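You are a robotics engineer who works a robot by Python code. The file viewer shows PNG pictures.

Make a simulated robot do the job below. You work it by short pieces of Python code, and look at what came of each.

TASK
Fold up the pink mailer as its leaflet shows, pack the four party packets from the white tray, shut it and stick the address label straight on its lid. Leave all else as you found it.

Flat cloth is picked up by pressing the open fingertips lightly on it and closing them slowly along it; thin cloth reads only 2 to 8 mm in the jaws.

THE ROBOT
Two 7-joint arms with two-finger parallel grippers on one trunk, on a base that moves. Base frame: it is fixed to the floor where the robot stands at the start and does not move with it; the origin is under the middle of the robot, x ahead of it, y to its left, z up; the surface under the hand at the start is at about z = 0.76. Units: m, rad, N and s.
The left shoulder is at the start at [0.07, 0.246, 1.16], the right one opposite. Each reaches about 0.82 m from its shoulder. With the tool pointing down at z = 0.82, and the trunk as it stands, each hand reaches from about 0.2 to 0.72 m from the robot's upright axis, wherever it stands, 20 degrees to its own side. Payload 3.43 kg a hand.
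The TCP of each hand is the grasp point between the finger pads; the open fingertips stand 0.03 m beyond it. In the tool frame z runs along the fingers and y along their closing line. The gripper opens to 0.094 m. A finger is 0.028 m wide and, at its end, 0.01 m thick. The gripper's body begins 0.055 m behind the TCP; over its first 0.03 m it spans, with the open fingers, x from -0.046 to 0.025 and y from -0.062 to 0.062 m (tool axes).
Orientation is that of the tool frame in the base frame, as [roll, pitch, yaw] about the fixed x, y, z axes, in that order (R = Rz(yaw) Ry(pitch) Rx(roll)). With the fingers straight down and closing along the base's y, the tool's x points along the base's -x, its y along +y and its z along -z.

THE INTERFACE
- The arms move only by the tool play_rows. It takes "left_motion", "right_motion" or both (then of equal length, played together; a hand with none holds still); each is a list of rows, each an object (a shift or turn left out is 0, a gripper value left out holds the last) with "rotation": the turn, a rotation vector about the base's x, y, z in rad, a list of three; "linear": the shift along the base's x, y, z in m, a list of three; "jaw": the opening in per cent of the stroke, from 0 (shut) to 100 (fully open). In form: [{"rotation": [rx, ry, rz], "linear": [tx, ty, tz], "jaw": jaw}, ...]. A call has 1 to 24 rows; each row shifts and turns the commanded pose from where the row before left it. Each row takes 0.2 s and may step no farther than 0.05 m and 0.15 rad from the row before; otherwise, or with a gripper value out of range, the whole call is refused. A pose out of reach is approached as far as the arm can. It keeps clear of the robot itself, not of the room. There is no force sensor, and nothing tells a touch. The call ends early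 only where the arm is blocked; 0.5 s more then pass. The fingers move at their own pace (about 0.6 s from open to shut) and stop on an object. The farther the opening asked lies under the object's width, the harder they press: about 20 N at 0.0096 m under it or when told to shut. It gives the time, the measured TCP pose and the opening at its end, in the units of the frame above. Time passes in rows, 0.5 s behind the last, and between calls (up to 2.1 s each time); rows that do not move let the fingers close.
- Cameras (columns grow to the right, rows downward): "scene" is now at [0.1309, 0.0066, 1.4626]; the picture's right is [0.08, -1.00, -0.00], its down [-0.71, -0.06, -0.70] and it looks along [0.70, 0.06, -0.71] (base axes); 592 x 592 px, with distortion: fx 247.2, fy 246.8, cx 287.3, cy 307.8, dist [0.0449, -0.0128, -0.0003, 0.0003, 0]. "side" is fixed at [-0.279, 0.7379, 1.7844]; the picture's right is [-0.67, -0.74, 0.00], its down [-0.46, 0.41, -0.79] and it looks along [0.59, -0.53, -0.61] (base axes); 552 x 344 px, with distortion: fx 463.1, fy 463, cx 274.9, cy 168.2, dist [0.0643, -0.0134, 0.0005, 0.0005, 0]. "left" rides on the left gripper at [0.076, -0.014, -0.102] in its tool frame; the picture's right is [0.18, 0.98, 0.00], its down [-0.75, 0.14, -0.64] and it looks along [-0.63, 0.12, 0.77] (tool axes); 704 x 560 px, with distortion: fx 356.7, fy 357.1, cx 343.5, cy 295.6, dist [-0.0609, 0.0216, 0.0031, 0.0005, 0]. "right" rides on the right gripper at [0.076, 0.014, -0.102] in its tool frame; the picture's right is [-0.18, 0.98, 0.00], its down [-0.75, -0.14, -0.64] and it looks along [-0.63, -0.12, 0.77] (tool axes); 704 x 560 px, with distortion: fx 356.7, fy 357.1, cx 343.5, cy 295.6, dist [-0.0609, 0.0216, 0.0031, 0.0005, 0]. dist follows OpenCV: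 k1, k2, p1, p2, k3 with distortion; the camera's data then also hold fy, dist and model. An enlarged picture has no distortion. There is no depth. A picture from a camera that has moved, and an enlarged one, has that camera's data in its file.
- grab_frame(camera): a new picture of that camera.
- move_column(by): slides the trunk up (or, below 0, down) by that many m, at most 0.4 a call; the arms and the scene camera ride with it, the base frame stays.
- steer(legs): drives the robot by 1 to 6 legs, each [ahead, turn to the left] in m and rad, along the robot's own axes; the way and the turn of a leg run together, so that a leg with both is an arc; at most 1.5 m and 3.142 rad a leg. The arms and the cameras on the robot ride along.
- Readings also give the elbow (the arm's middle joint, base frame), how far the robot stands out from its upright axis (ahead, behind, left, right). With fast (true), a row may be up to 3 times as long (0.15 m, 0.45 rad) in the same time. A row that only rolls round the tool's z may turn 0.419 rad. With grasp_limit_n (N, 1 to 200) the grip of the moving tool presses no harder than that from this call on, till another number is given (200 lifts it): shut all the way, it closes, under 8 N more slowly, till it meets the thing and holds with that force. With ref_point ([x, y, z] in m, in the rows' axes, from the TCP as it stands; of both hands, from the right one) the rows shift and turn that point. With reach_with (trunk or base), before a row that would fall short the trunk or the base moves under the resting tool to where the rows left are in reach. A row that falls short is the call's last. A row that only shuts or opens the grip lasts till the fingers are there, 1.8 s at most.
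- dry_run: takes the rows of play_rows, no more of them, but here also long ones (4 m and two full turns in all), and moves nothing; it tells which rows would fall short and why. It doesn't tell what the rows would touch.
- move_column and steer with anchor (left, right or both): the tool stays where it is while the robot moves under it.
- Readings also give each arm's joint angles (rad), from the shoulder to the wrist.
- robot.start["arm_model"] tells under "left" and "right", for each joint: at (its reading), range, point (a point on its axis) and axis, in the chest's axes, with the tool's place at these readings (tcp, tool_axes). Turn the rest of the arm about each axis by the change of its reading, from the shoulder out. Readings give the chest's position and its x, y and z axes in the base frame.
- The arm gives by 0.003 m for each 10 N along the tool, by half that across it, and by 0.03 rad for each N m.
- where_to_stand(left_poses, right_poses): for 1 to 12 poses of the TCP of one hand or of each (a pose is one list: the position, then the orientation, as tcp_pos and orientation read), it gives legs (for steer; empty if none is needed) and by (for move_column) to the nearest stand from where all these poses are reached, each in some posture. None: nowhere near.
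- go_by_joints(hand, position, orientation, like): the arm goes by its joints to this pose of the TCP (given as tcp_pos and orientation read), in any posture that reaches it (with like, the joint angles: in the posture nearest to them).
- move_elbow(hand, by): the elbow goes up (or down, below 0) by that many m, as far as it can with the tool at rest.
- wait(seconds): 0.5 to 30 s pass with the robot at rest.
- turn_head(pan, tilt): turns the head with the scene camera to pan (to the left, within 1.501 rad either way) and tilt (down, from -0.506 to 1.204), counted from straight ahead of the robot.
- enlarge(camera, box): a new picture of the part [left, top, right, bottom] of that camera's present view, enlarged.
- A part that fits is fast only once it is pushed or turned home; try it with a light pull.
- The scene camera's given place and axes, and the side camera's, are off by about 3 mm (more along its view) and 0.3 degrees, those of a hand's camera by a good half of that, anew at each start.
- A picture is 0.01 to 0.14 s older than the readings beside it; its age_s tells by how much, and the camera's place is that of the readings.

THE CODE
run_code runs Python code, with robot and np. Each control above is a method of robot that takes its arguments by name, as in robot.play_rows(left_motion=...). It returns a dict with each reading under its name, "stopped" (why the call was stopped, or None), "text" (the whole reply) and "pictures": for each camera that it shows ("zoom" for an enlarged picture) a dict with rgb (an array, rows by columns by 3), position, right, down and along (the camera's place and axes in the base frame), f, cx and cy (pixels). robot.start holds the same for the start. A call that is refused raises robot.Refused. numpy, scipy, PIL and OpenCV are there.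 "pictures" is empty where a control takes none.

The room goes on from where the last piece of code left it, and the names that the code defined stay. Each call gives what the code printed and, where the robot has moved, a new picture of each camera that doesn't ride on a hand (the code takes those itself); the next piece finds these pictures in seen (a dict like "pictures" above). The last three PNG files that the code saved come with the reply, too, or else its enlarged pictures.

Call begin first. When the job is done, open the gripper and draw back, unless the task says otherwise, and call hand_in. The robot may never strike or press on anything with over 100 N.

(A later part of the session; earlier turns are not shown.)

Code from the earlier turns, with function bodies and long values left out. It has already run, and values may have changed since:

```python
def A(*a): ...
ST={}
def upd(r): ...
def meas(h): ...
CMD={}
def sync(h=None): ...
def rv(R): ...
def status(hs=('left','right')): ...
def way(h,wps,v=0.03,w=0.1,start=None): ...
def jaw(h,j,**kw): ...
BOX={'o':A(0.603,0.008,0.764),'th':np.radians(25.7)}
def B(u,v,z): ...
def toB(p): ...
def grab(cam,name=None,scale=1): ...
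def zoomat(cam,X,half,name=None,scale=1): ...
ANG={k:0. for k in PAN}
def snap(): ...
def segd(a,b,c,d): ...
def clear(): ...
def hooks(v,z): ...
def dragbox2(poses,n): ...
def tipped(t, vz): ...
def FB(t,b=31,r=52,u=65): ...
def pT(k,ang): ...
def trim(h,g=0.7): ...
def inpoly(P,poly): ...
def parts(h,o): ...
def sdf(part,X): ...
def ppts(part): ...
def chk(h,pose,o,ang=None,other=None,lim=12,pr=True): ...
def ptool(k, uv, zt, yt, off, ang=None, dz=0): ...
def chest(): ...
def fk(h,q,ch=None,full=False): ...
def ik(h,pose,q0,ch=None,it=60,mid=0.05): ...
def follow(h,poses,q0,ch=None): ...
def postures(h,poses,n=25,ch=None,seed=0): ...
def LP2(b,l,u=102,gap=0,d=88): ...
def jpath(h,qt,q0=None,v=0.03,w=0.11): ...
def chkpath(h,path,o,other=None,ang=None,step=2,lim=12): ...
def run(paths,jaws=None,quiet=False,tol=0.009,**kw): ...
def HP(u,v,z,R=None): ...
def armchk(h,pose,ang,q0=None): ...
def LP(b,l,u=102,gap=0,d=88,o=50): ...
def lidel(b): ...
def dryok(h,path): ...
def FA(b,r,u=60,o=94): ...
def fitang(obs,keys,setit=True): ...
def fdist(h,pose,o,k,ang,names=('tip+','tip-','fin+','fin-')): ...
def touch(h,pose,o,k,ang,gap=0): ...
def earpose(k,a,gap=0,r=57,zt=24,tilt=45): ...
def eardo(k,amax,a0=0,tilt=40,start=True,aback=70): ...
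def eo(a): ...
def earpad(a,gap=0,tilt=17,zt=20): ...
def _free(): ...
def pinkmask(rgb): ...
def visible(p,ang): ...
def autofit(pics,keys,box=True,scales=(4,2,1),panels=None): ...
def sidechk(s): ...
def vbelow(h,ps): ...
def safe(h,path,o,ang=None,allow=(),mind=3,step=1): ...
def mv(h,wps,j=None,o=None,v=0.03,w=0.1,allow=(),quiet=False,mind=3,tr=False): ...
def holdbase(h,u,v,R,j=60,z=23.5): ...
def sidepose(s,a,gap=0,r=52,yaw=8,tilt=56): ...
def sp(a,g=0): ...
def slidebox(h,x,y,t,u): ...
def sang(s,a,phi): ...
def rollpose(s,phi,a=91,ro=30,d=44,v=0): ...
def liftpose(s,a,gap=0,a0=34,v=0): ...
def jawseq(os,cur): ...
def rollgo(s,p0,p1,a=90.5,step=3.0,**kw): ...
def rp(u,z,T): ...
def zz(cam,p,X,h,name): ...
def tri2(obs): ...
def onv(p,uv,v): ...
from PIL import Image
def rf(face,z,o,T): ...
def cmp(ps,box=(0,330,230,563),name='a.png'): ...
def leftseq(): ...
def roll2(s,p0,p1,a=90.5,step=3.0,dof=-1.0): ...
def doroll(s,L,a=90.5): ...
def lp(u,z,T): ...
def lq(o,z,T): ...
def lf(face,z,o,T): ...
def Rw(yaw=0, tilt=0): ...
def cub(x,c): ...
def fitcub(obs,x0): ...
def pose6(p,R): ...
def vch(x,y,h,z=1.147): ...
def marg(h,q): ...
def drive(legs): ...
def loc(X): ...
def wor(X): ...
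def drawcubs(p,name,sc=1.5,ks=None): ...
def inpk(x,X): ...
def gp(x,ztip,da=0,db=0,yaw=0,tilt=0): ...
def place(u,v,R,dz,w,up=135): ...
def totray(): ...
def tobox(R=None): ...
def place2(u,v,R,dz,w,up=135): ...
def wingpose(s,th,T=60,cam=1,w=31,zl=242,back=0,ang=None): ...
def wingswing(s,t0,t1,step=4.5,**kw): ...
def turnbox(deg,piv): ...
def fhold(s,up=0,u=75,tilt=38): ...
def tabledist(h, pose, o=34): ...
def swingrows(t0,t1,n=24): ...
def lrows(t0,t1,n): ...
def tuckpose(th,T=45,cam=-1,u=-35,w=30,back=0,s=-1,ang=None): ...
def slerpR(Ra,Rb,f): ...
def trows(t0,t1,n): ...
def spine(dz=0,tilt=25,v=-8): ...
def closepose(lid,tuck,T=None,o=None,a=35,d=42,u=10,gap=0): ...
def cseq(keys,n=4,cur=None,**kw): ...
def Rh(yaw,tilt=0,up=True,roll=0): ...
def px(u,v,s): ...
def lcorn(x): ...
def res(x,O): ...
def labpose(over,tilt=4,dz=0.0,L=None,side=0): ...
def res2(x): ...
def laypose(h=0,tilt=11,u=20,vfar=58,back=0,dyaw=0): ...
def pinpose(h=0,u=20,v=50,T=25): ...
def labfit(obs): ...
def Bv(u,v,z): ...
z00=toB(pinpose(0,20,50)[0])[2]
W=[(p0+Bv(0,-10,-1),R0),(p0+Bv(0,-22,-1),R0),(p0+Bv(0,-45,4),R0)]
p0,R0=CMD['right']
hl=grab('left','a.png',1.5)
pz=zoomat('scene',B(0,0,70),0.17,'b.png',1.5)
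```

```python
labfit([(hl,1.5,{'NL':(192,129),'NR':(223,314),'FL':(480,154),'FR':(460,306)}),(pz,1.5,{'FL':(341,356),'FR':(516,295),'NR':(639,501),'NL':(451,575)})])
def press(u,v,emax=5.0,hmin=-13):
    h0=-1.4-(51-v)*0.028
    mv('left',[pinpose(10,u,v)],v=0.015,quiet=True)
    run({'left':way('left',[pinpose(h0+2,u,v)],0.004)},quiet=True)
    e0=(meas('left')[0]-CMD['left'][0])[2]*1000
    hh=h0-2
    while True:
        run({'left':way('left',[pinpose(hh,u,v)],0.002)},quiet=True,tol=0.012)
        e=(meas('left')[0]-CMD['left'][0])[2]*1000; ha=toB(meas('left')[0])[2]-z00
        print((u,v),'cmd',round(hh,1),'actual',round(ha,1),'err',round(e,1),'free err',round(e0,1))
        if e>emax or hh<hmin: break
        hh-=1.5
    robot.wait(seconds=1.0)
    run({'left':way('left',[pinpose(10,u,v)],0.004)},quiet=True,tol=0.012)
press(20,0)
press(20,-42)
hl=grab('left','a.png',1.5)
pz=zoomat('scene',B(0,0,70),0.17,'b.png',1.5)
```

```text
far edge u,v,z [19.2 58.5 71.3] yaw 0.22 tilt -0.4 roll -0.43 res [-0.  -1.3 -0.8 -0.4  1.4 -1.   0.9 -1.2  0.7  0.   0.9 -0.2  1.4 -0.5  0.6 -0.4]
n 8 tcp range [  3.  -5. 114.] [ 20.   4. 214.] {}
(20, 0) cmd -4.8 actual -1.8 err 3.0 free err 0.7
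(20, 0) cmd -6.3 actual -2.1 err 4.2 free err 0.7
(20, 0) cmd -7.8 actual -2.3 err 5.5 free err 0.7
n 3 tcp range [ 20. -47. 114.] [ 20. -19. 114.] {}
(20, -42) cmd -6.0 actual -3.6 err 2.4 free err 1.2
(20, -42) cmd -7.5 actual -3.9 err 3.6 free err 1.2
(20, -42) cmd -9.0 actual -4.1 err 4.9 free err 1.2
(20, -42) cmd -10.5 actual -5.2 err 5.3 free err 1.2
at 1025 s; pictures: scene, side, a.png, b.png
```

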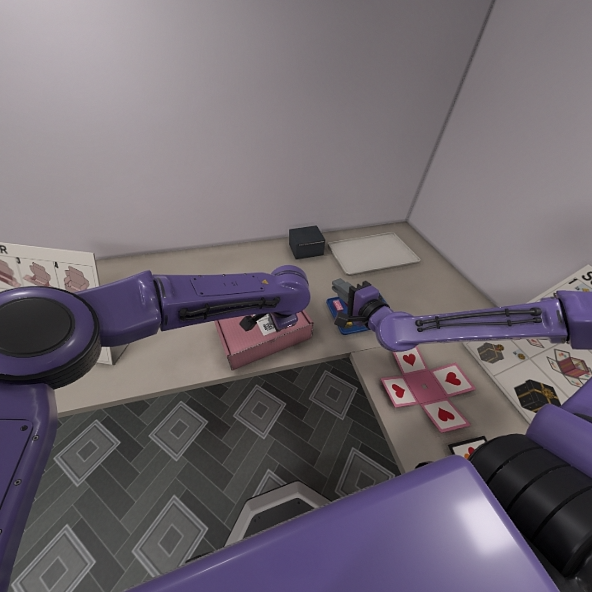

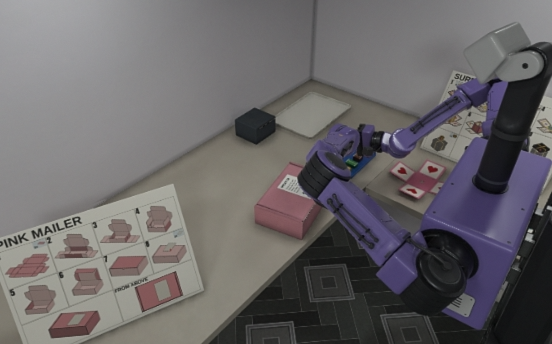

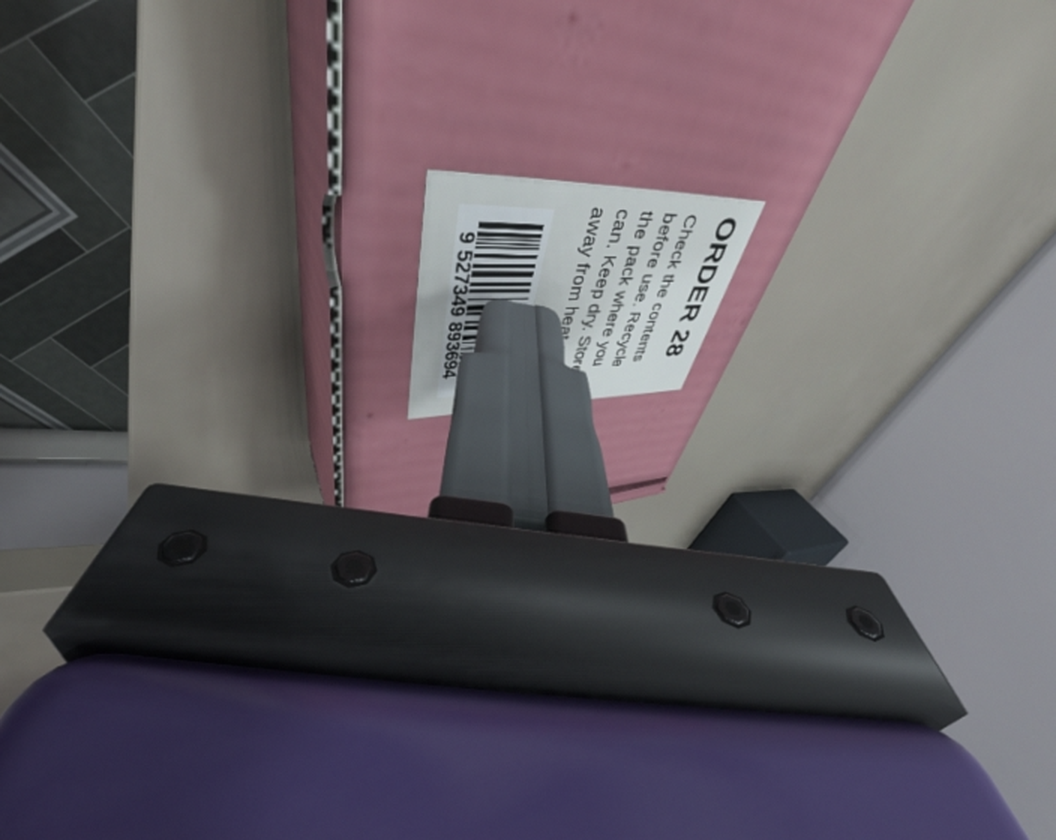

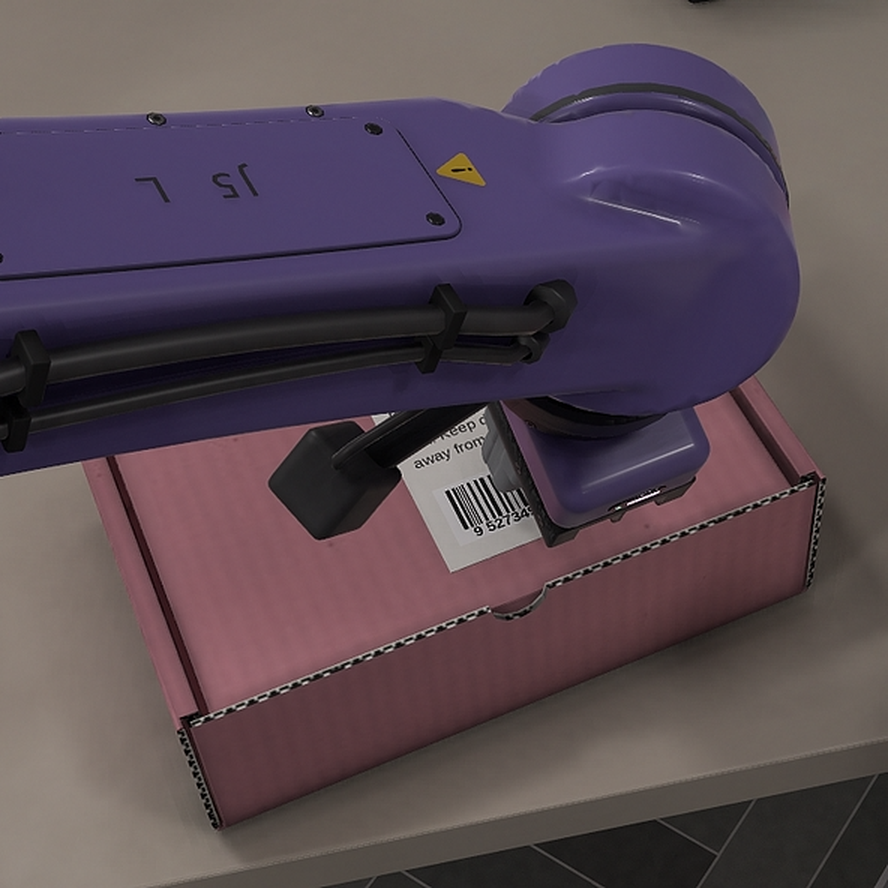

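```python
for u,v in [(-2,-48),(42,-48),(42,0),(42,47),(-2,47),(-2,0)]:
    press(u,v,emax=4.2,hmin=-10)
mv('left',[pinpose(40,0,5),pinpose(125,0,10)],v=0.025)
hl=grab('left','a.png',1.5)
pz=zoomat('scene',B(0,0,70),0.17,'b.png',1.5)
```

```text
n 2 tcp range [ -2. -53. 114.] [  9. -50. 114.] {}
(-2, -48) cmd -6.2 actual -4.9 err 1.2 free err 1.1
(-2, -48) cmd -7.7 actual -5.2 err 2.4 free err 1.1
(-2, -48) cmd -9.2 actual -3.4 err 5.7 free err 1.1
n 3 tcp range [ 13. -53. 114.] [ 42. -53. 114.] {}
(42, -48) cmd -6.2 actual -4.4 err 1.7 free err 1.4
(42, -48) cmd -7.7 actual -4.6 err 3.0 free err 1.4
(42, -48) cmd -9.2 actual -4.9 err 4.2 free err 1.4
n 4 tcp range [ 42. -41. 114.] [ 42.  -5. 114.] {}
(42, 0) cmd -4.8 actual -2.3 err 2.5 free err 1.2
(42, 0) cmd -6.3 actual -2.5 err 3.8 free err 1.2
(42, 0) cmd -7.8 actual -2.6 err 5.2 free err 1.2
n 4 tcp range [ 42.   7. 114.] [ 42.  42. 114.] {}
(42, 47) cmd -3.5 actual -1.1 err 2.4 free err 0.7
(42, 47) cmd -5.0 actual -1.3 err 3.7 free err 0.7
(42, 47) cmd -6.5 actual -1.4 err 5.1 free err 0.7
n 3 tcp range [ -2.  42. 114.] [ 27.  42. 114.] {}
(-2, 47) cmd -3.5 actual -1.4 err 2.1 free err 1.7
(-2, 47) cmd -5.0 actual -1.5 err 3.5 free err 1.7
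(-2, 47) cmd -6.5 actual -1.9 err 4.6 free err 1.7
n 4 tcp range [ -2.  -5. 114.] [ -2.  31. 114.] {}
(-2, 0) cmd -4.8 actual -1.5 err 3.3 free err 1.5
(-2, 0) cmd -6.3 actual -1.7 err 4.6 free err 1.5
n 6 tcp range [ -1.  -2. 129.] [  0.   5. 229.] {}
left pos [ 0.5117 -0.0475  0.9944] err mm [-0.4 -0.5  1.8] rot err [-0.003 -0.001  0.003] open 0.0 q [1.983, -0.065, 1.258, 1.196, -1.021, -1.588, 0.29] elb [0.212, 0.175, 1.2001]
at 1064 s; pictures: scene, side, a.png, b.png
```

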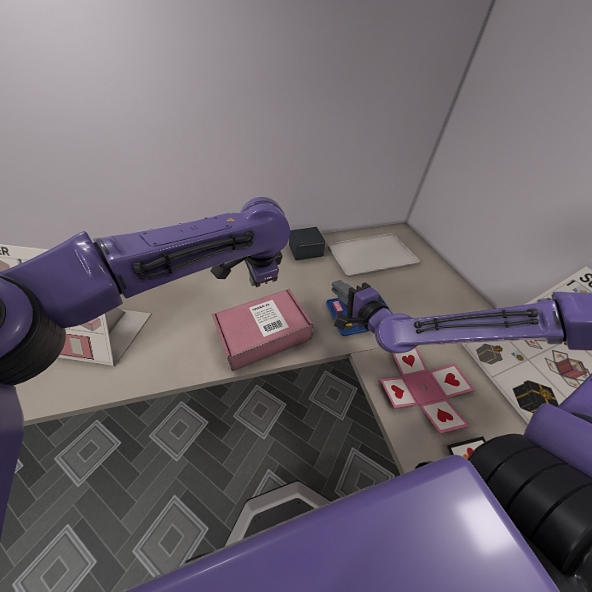

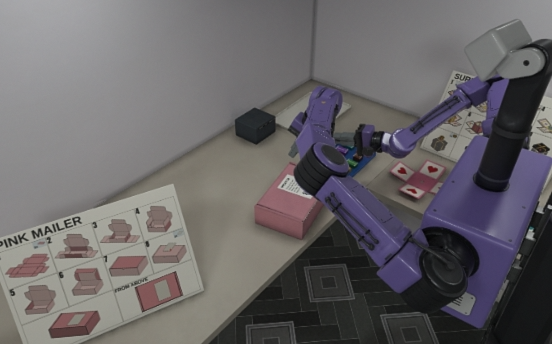

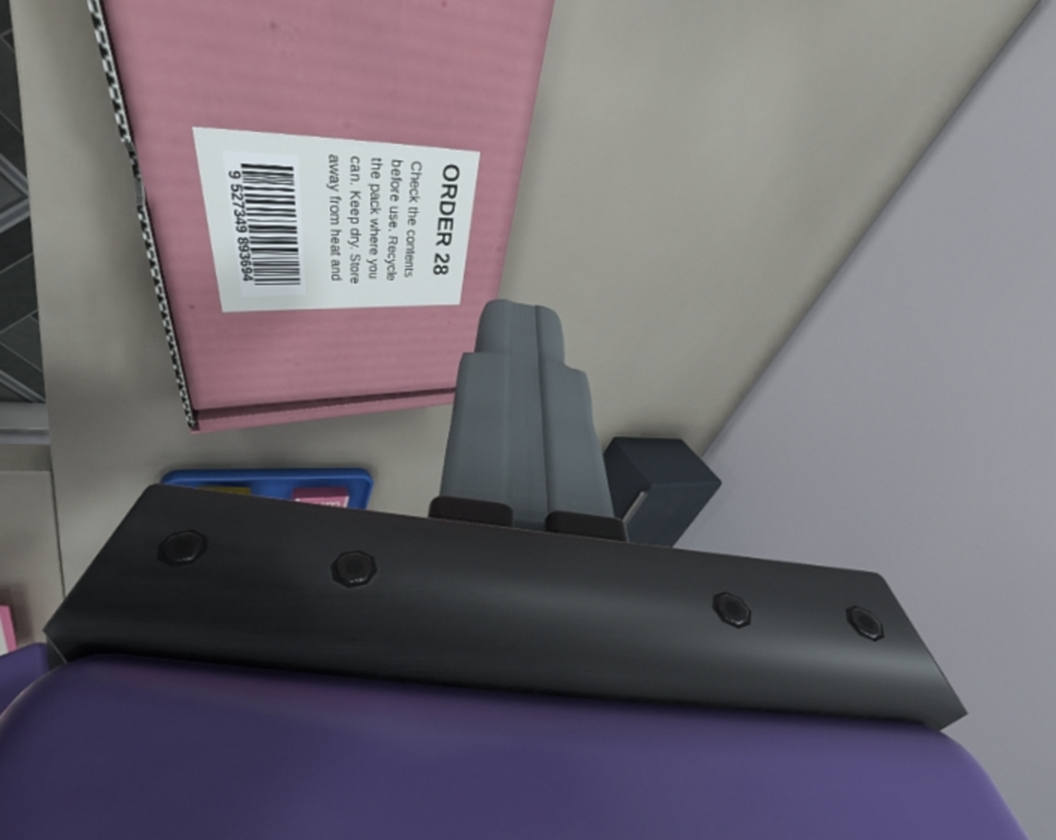

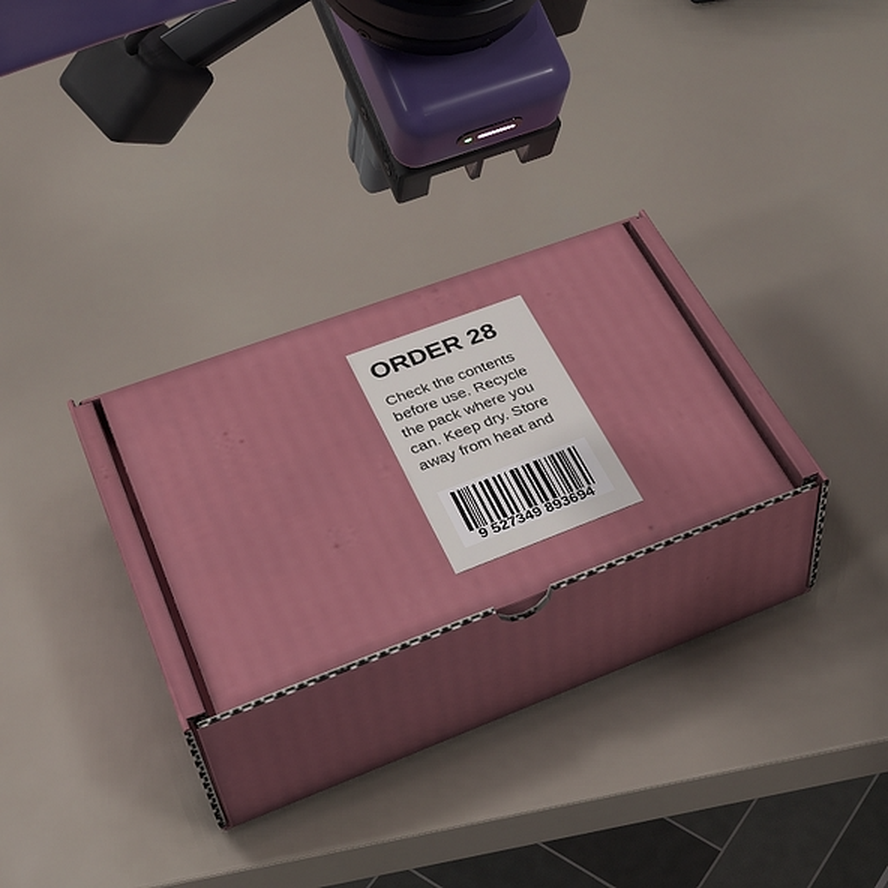

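```python
before=pz
mv('left',[pinpose(40,5,5),pinpose(8,8,0)],v=0.025,quiet=True)
run({'left':way('left',[pinpose(-0.5,8,0)],0.003)},quiet=True)
for u,hh in [(16,-2),(24,-3.2),(32,-4.2)]:
    run({'left':way('left',[pinpose(hh,u,0)],0.002)},quiet=True)
    print(u,hh,'actual',round(toB(meas('left')[0])[2]-z00,1),((meas('left')[0]-CMD['left'][0])*1000).round(1))
run({'left':way('left',[pinpose(10,32,0)],0.004)},quiet=True)
mv('left',[pinpose(40,20,5),pinpose(125,0,10)],v=0.025)
hl=grab('left','a.png',1.5)
pz=zoomat('scene',B(0,0,70),0.17,'b.png',1.5)
```

```text
n 6 tcp range [  1.  -5. 112.] [  8.   4. 208.] {}
16 -2 actual -0.1 [-1.2 -1.7  1.9]
24 -3.2 actual -1.3 [-2.2 -0.7  1.9]
32 -4.2 actual -2.8 [-0.8 -0.6  1.4]
n 6 tcp range [  0.  -2. 129.] [ 26.   5. 229.] {}
left pos [ 0.5122 -0.0476  0.9949] err mm [ 0.1 -0.6  2.3] rot err [-0.003 -0.001  0.003] open 0.0 q [1.981, -0.065, 1.258, 1.196, -1.023, -1.588, 0.29] elb [0.2151, 0.1704, 1.2004]
at 1074 s; pictures: scene, side, a.png, b.png
```

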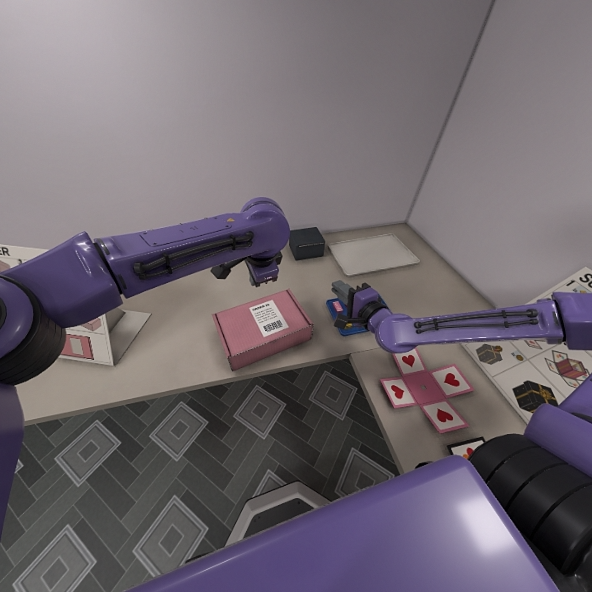

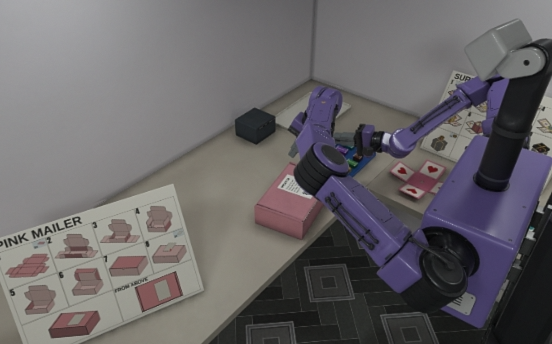

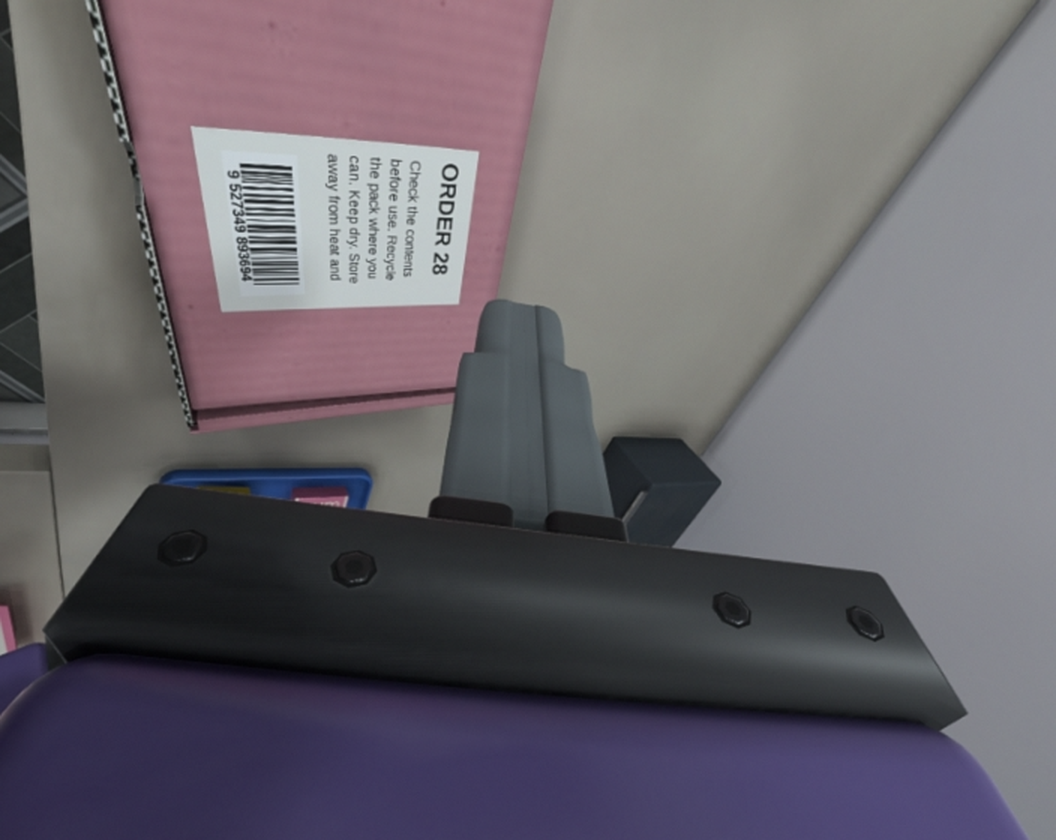

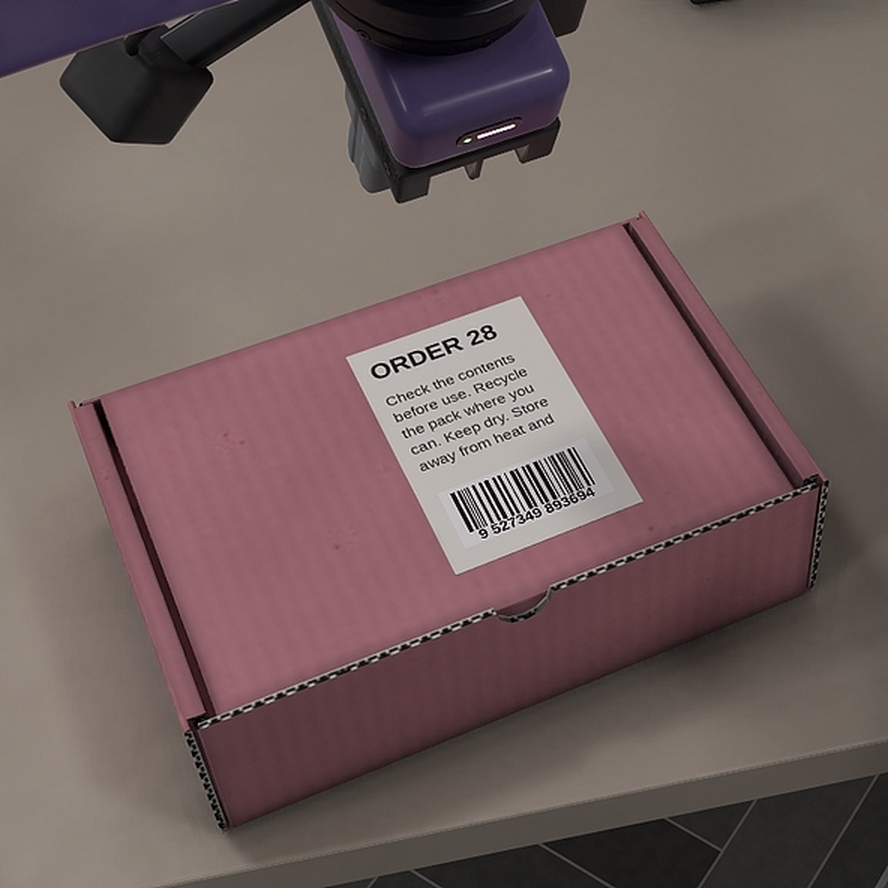

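```python
mv('left',[pinpose(40,20,5),pinpose(8,30,0)],v=0.025,quiet=True)
run({'left':way('left',[pinpose(-3.0,30,0)],0.003)},quiet=True)
for u,hh in [(26,-4.0),(22,-4.8),(18,-5.4),(14,-5.8)]:
    run({'left':way('left',[pinpose(hh,u,0)],0.002)},quiet=True)
    print(u,hh,'actual',round(toB(meas('left')[0])[2]-z00,1),toB(meas('left')[0]).round(1),((meas('left')[0]-CMD['left'][0])*1000).round(1))
run({'left':way('left',[pinpose(10,14,0)],0.004)},quiet=True)
mv('left',[pinpose(40,10,5),pinpose(125,0,10)],v=0.025)
hl=grab('left','a.png',1.5)
pz=zoomat('scene',B(0,0,70),0.17,'b.png',1.5)
```

```text
n 6 tcp range [  5.  -5. 112.] [ 30.   4. 208.] {}
26 -4.0 actual -1.1 [ 27.4  -5.7 102.7] [-0.4 -1.7  2.9]
22 -4.8 actual -1.3 [ 25.3  -5.7 102.5] [ 0.2 -3.4  3.5]
18 -5.4 actual -2.4 [ 20.8  -7.4 101.4] [-1.5 -3.6  3. ]
14 -5.8 actual -1.8 [ 16.3  -6.4 102. ] [-0.7 -2.8  4. ]
n 6 tcp range [  0.  -2. 129.] [ 12.   5. 229.] {}
left pos [ 0.5115 -0.0486  0.9933] err mm [-0.6 -1.6  0.7] rot err [-0.001 -0.002  0.003] open 0.0 q [1.984, -0.065, 1.267, 1.19, -1.018, -1.6, 0.29] elb [0.2137, 0.1716, 1.197]
at 1084 s; pictures: scene, side, a.png, b.png
```

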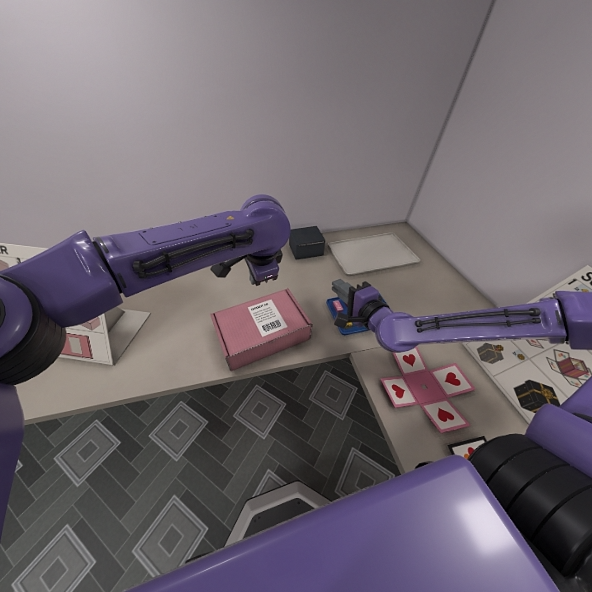

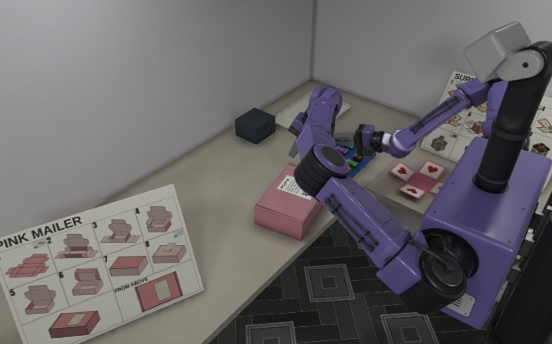

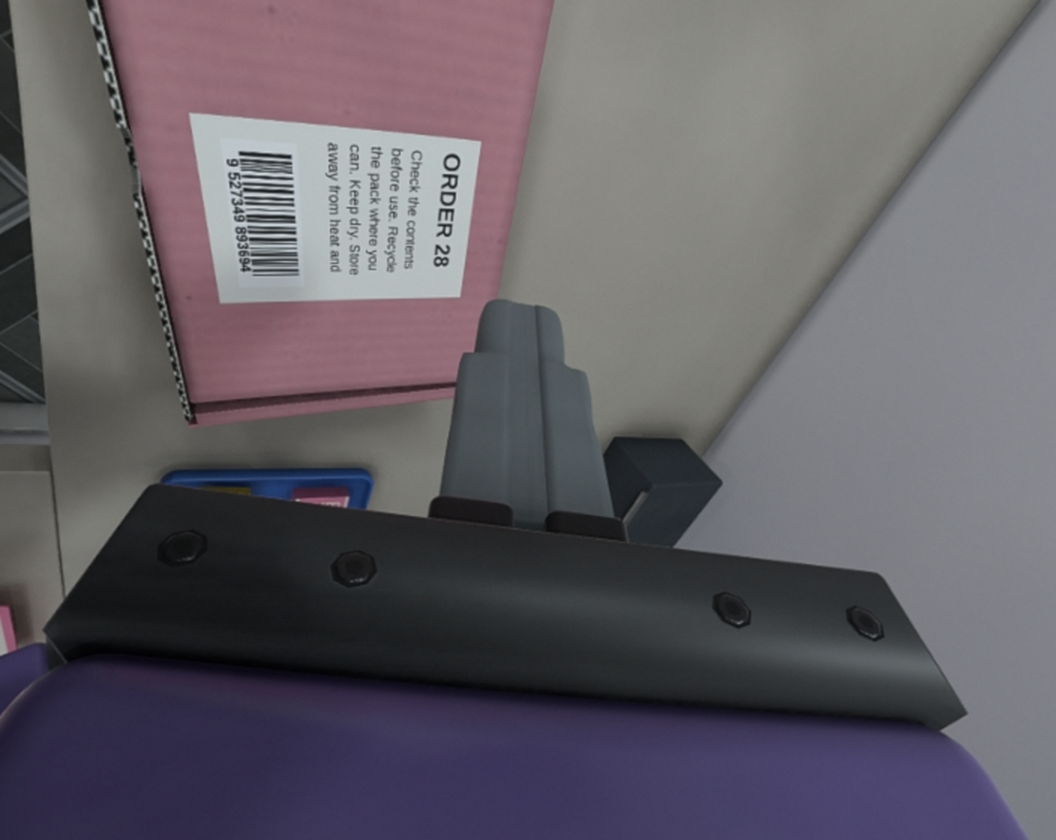

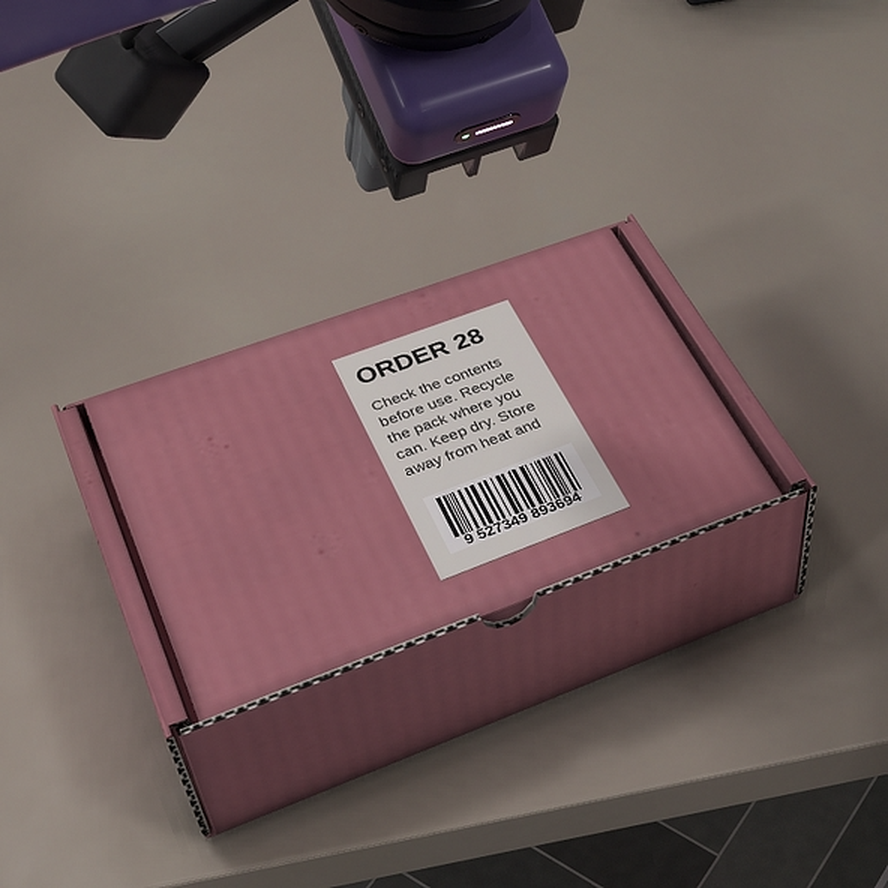

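```python
BOX['o']=B(-6,0,0)
r=upd(robot.move_column(by=0.06)); sync('left'); sync('right'); print(r['stopped'],ST['chest position'])
p0,R0=CMD['left']
mv('left',[(A(0.33,0.14,1.06),R0)],j=100,v=0.025)
jaw('right',100)
robot.wait(seconds=10)
pz=zoomat('scene',B(0,0,60),0.17,'a.png',1.5)
pside=zoomat('side',B(0,0,50),0.2,'b.png',2)
ps=grab('scene')
st=robot.start['pictures']
a=Image.fromarray(st['side']['rgb']); b=Image.fromarray(grab('side')['rgb'])
im=Image.new('RGB',(552*2,344*4)); im.paste(a.resize((1104,688),Image.LANCZOS),(0,0)); im.paste(b.resize((1104,688),Image.LANCZOS),(0,688)); im.save('c.png')
```

```text
None [-0.0657, -0.0989, 1.1473]
n 11 tcp range [-235.  -95.  290.] [-15.  -5. 296.] {}
left pos [0.3302 0.14   1.0615] err mm [0.2 0.  1.5] rot err [-0.002 -0.001 -0.005] open 0.0938 q [2.281, 0.829, 1.152, 2.255, -1.091, -1.606, 0.426] elb [0.0653, 0.3844, 1.2775]
right pos [ 0.5196 -0.2674  0.9833] err mm [-0.4  0.8  2. ] rot err [-0.001  0.003 -0.002] open 0.0935 q [2.566, 1.206, 0.035, 2.285, -0.782, 0.909, 0.469] elb [0.2024, -0.5645, 1.2173]
at 1099 s; pictures: scene, side, a.png, b.png, c.png
```

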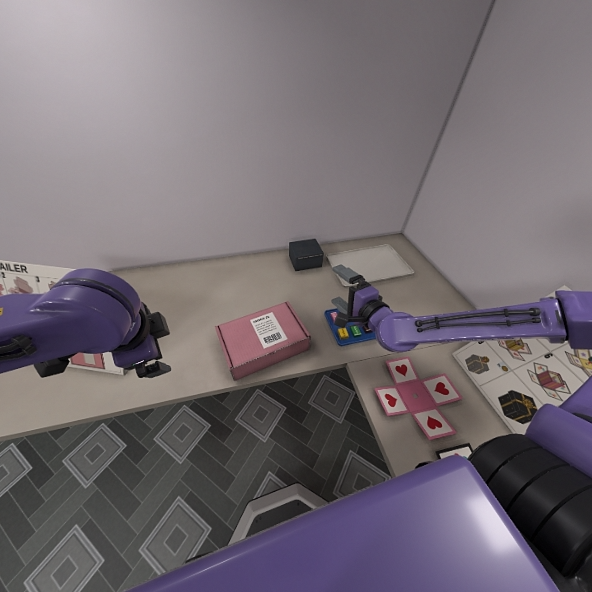

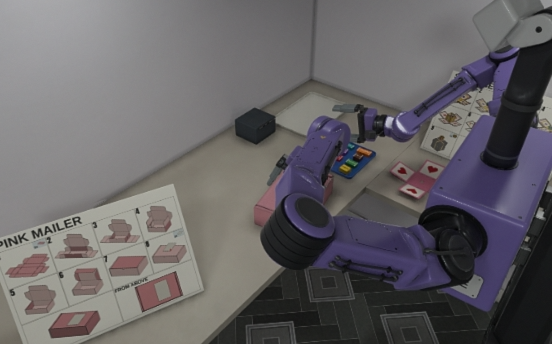

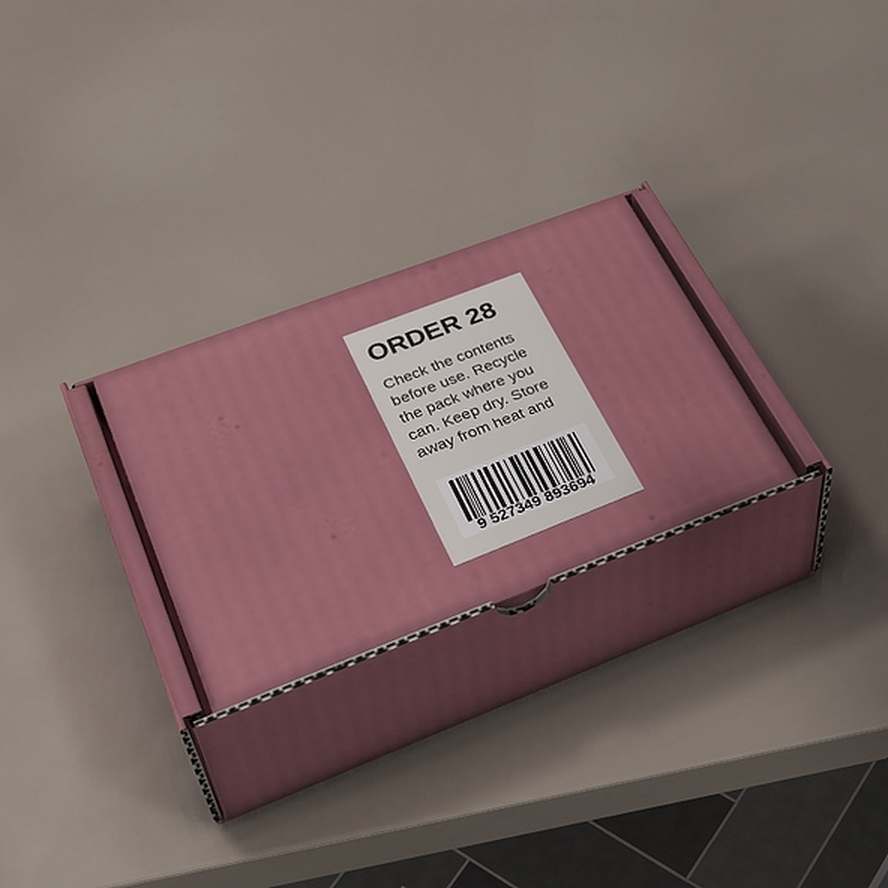

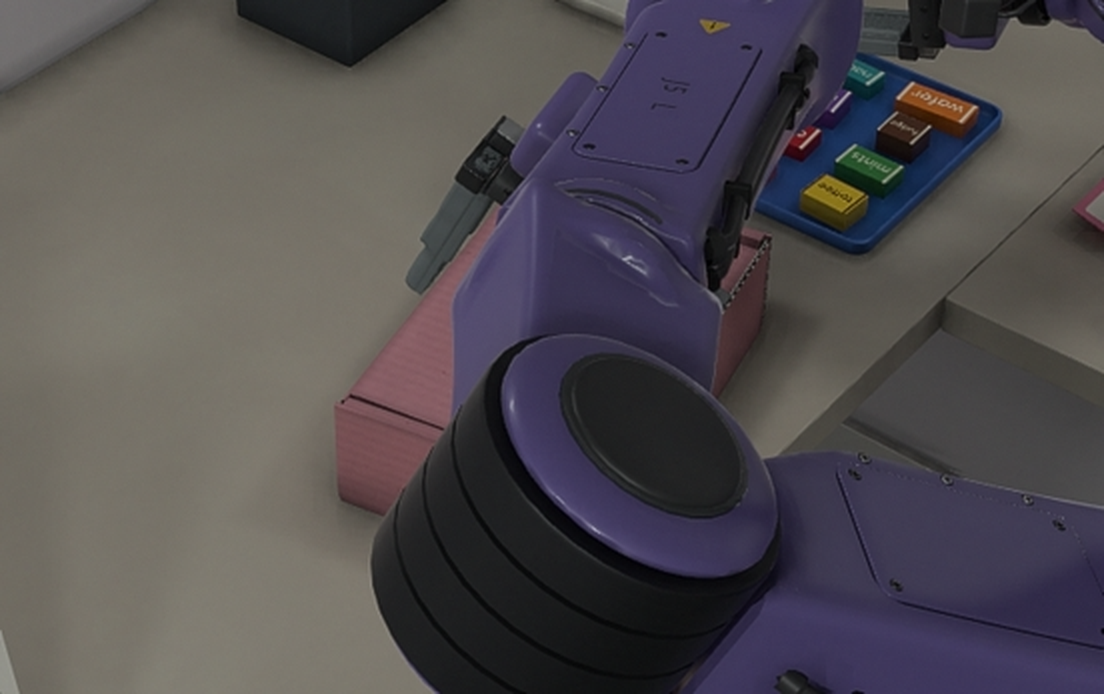

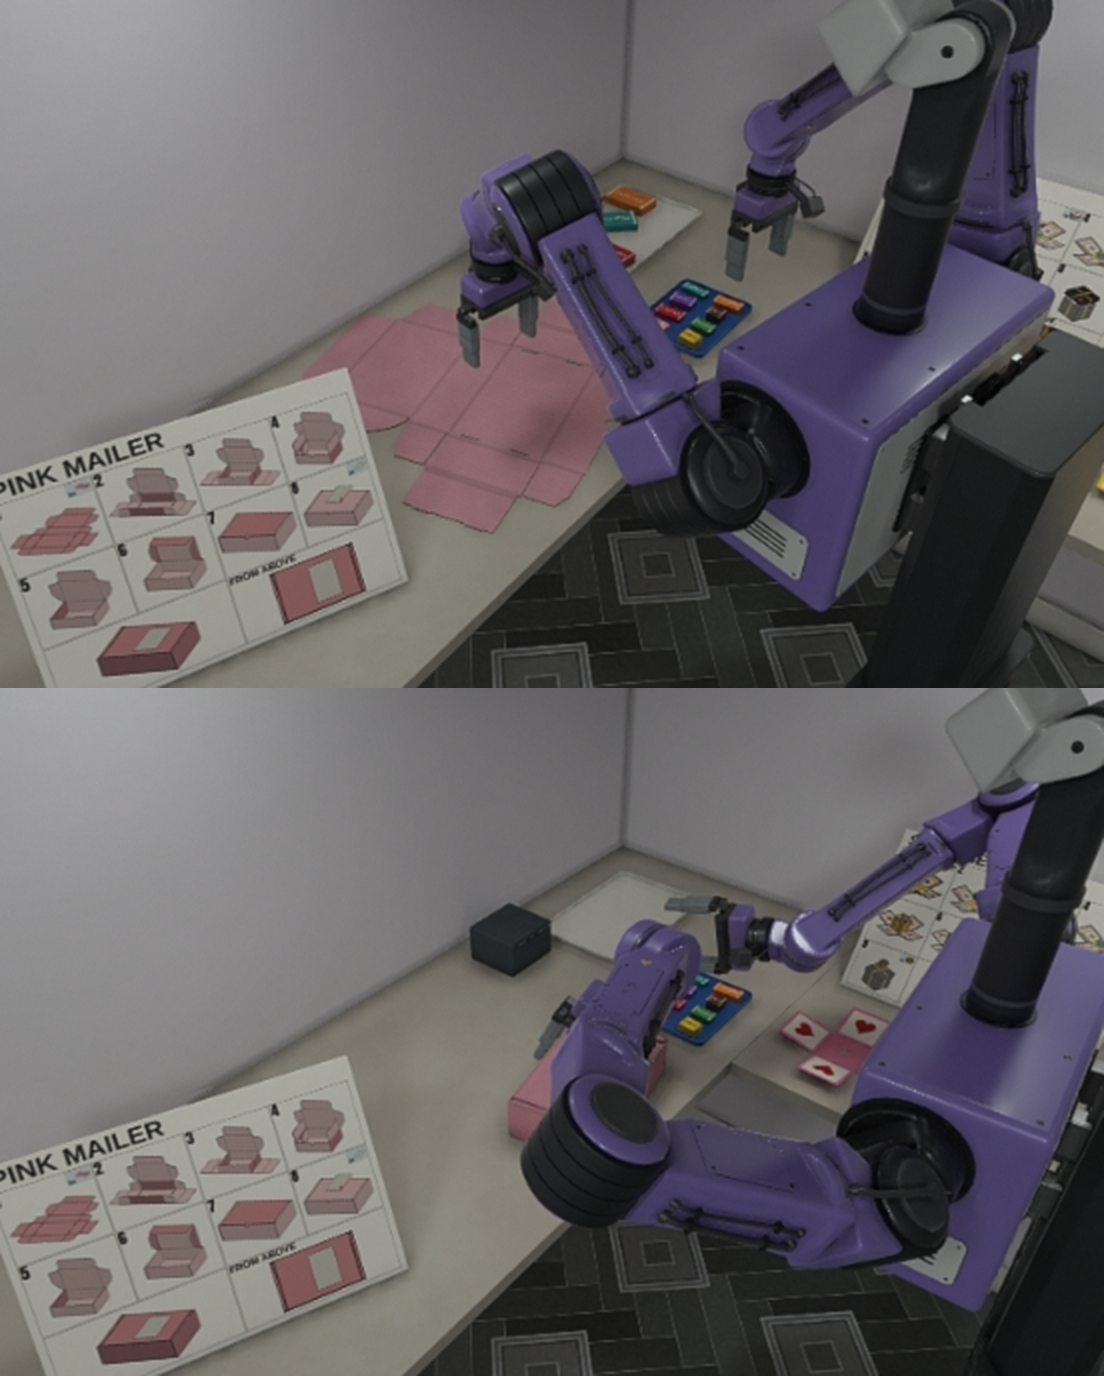

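Request:
hand_in()

```text
Handed in.
```

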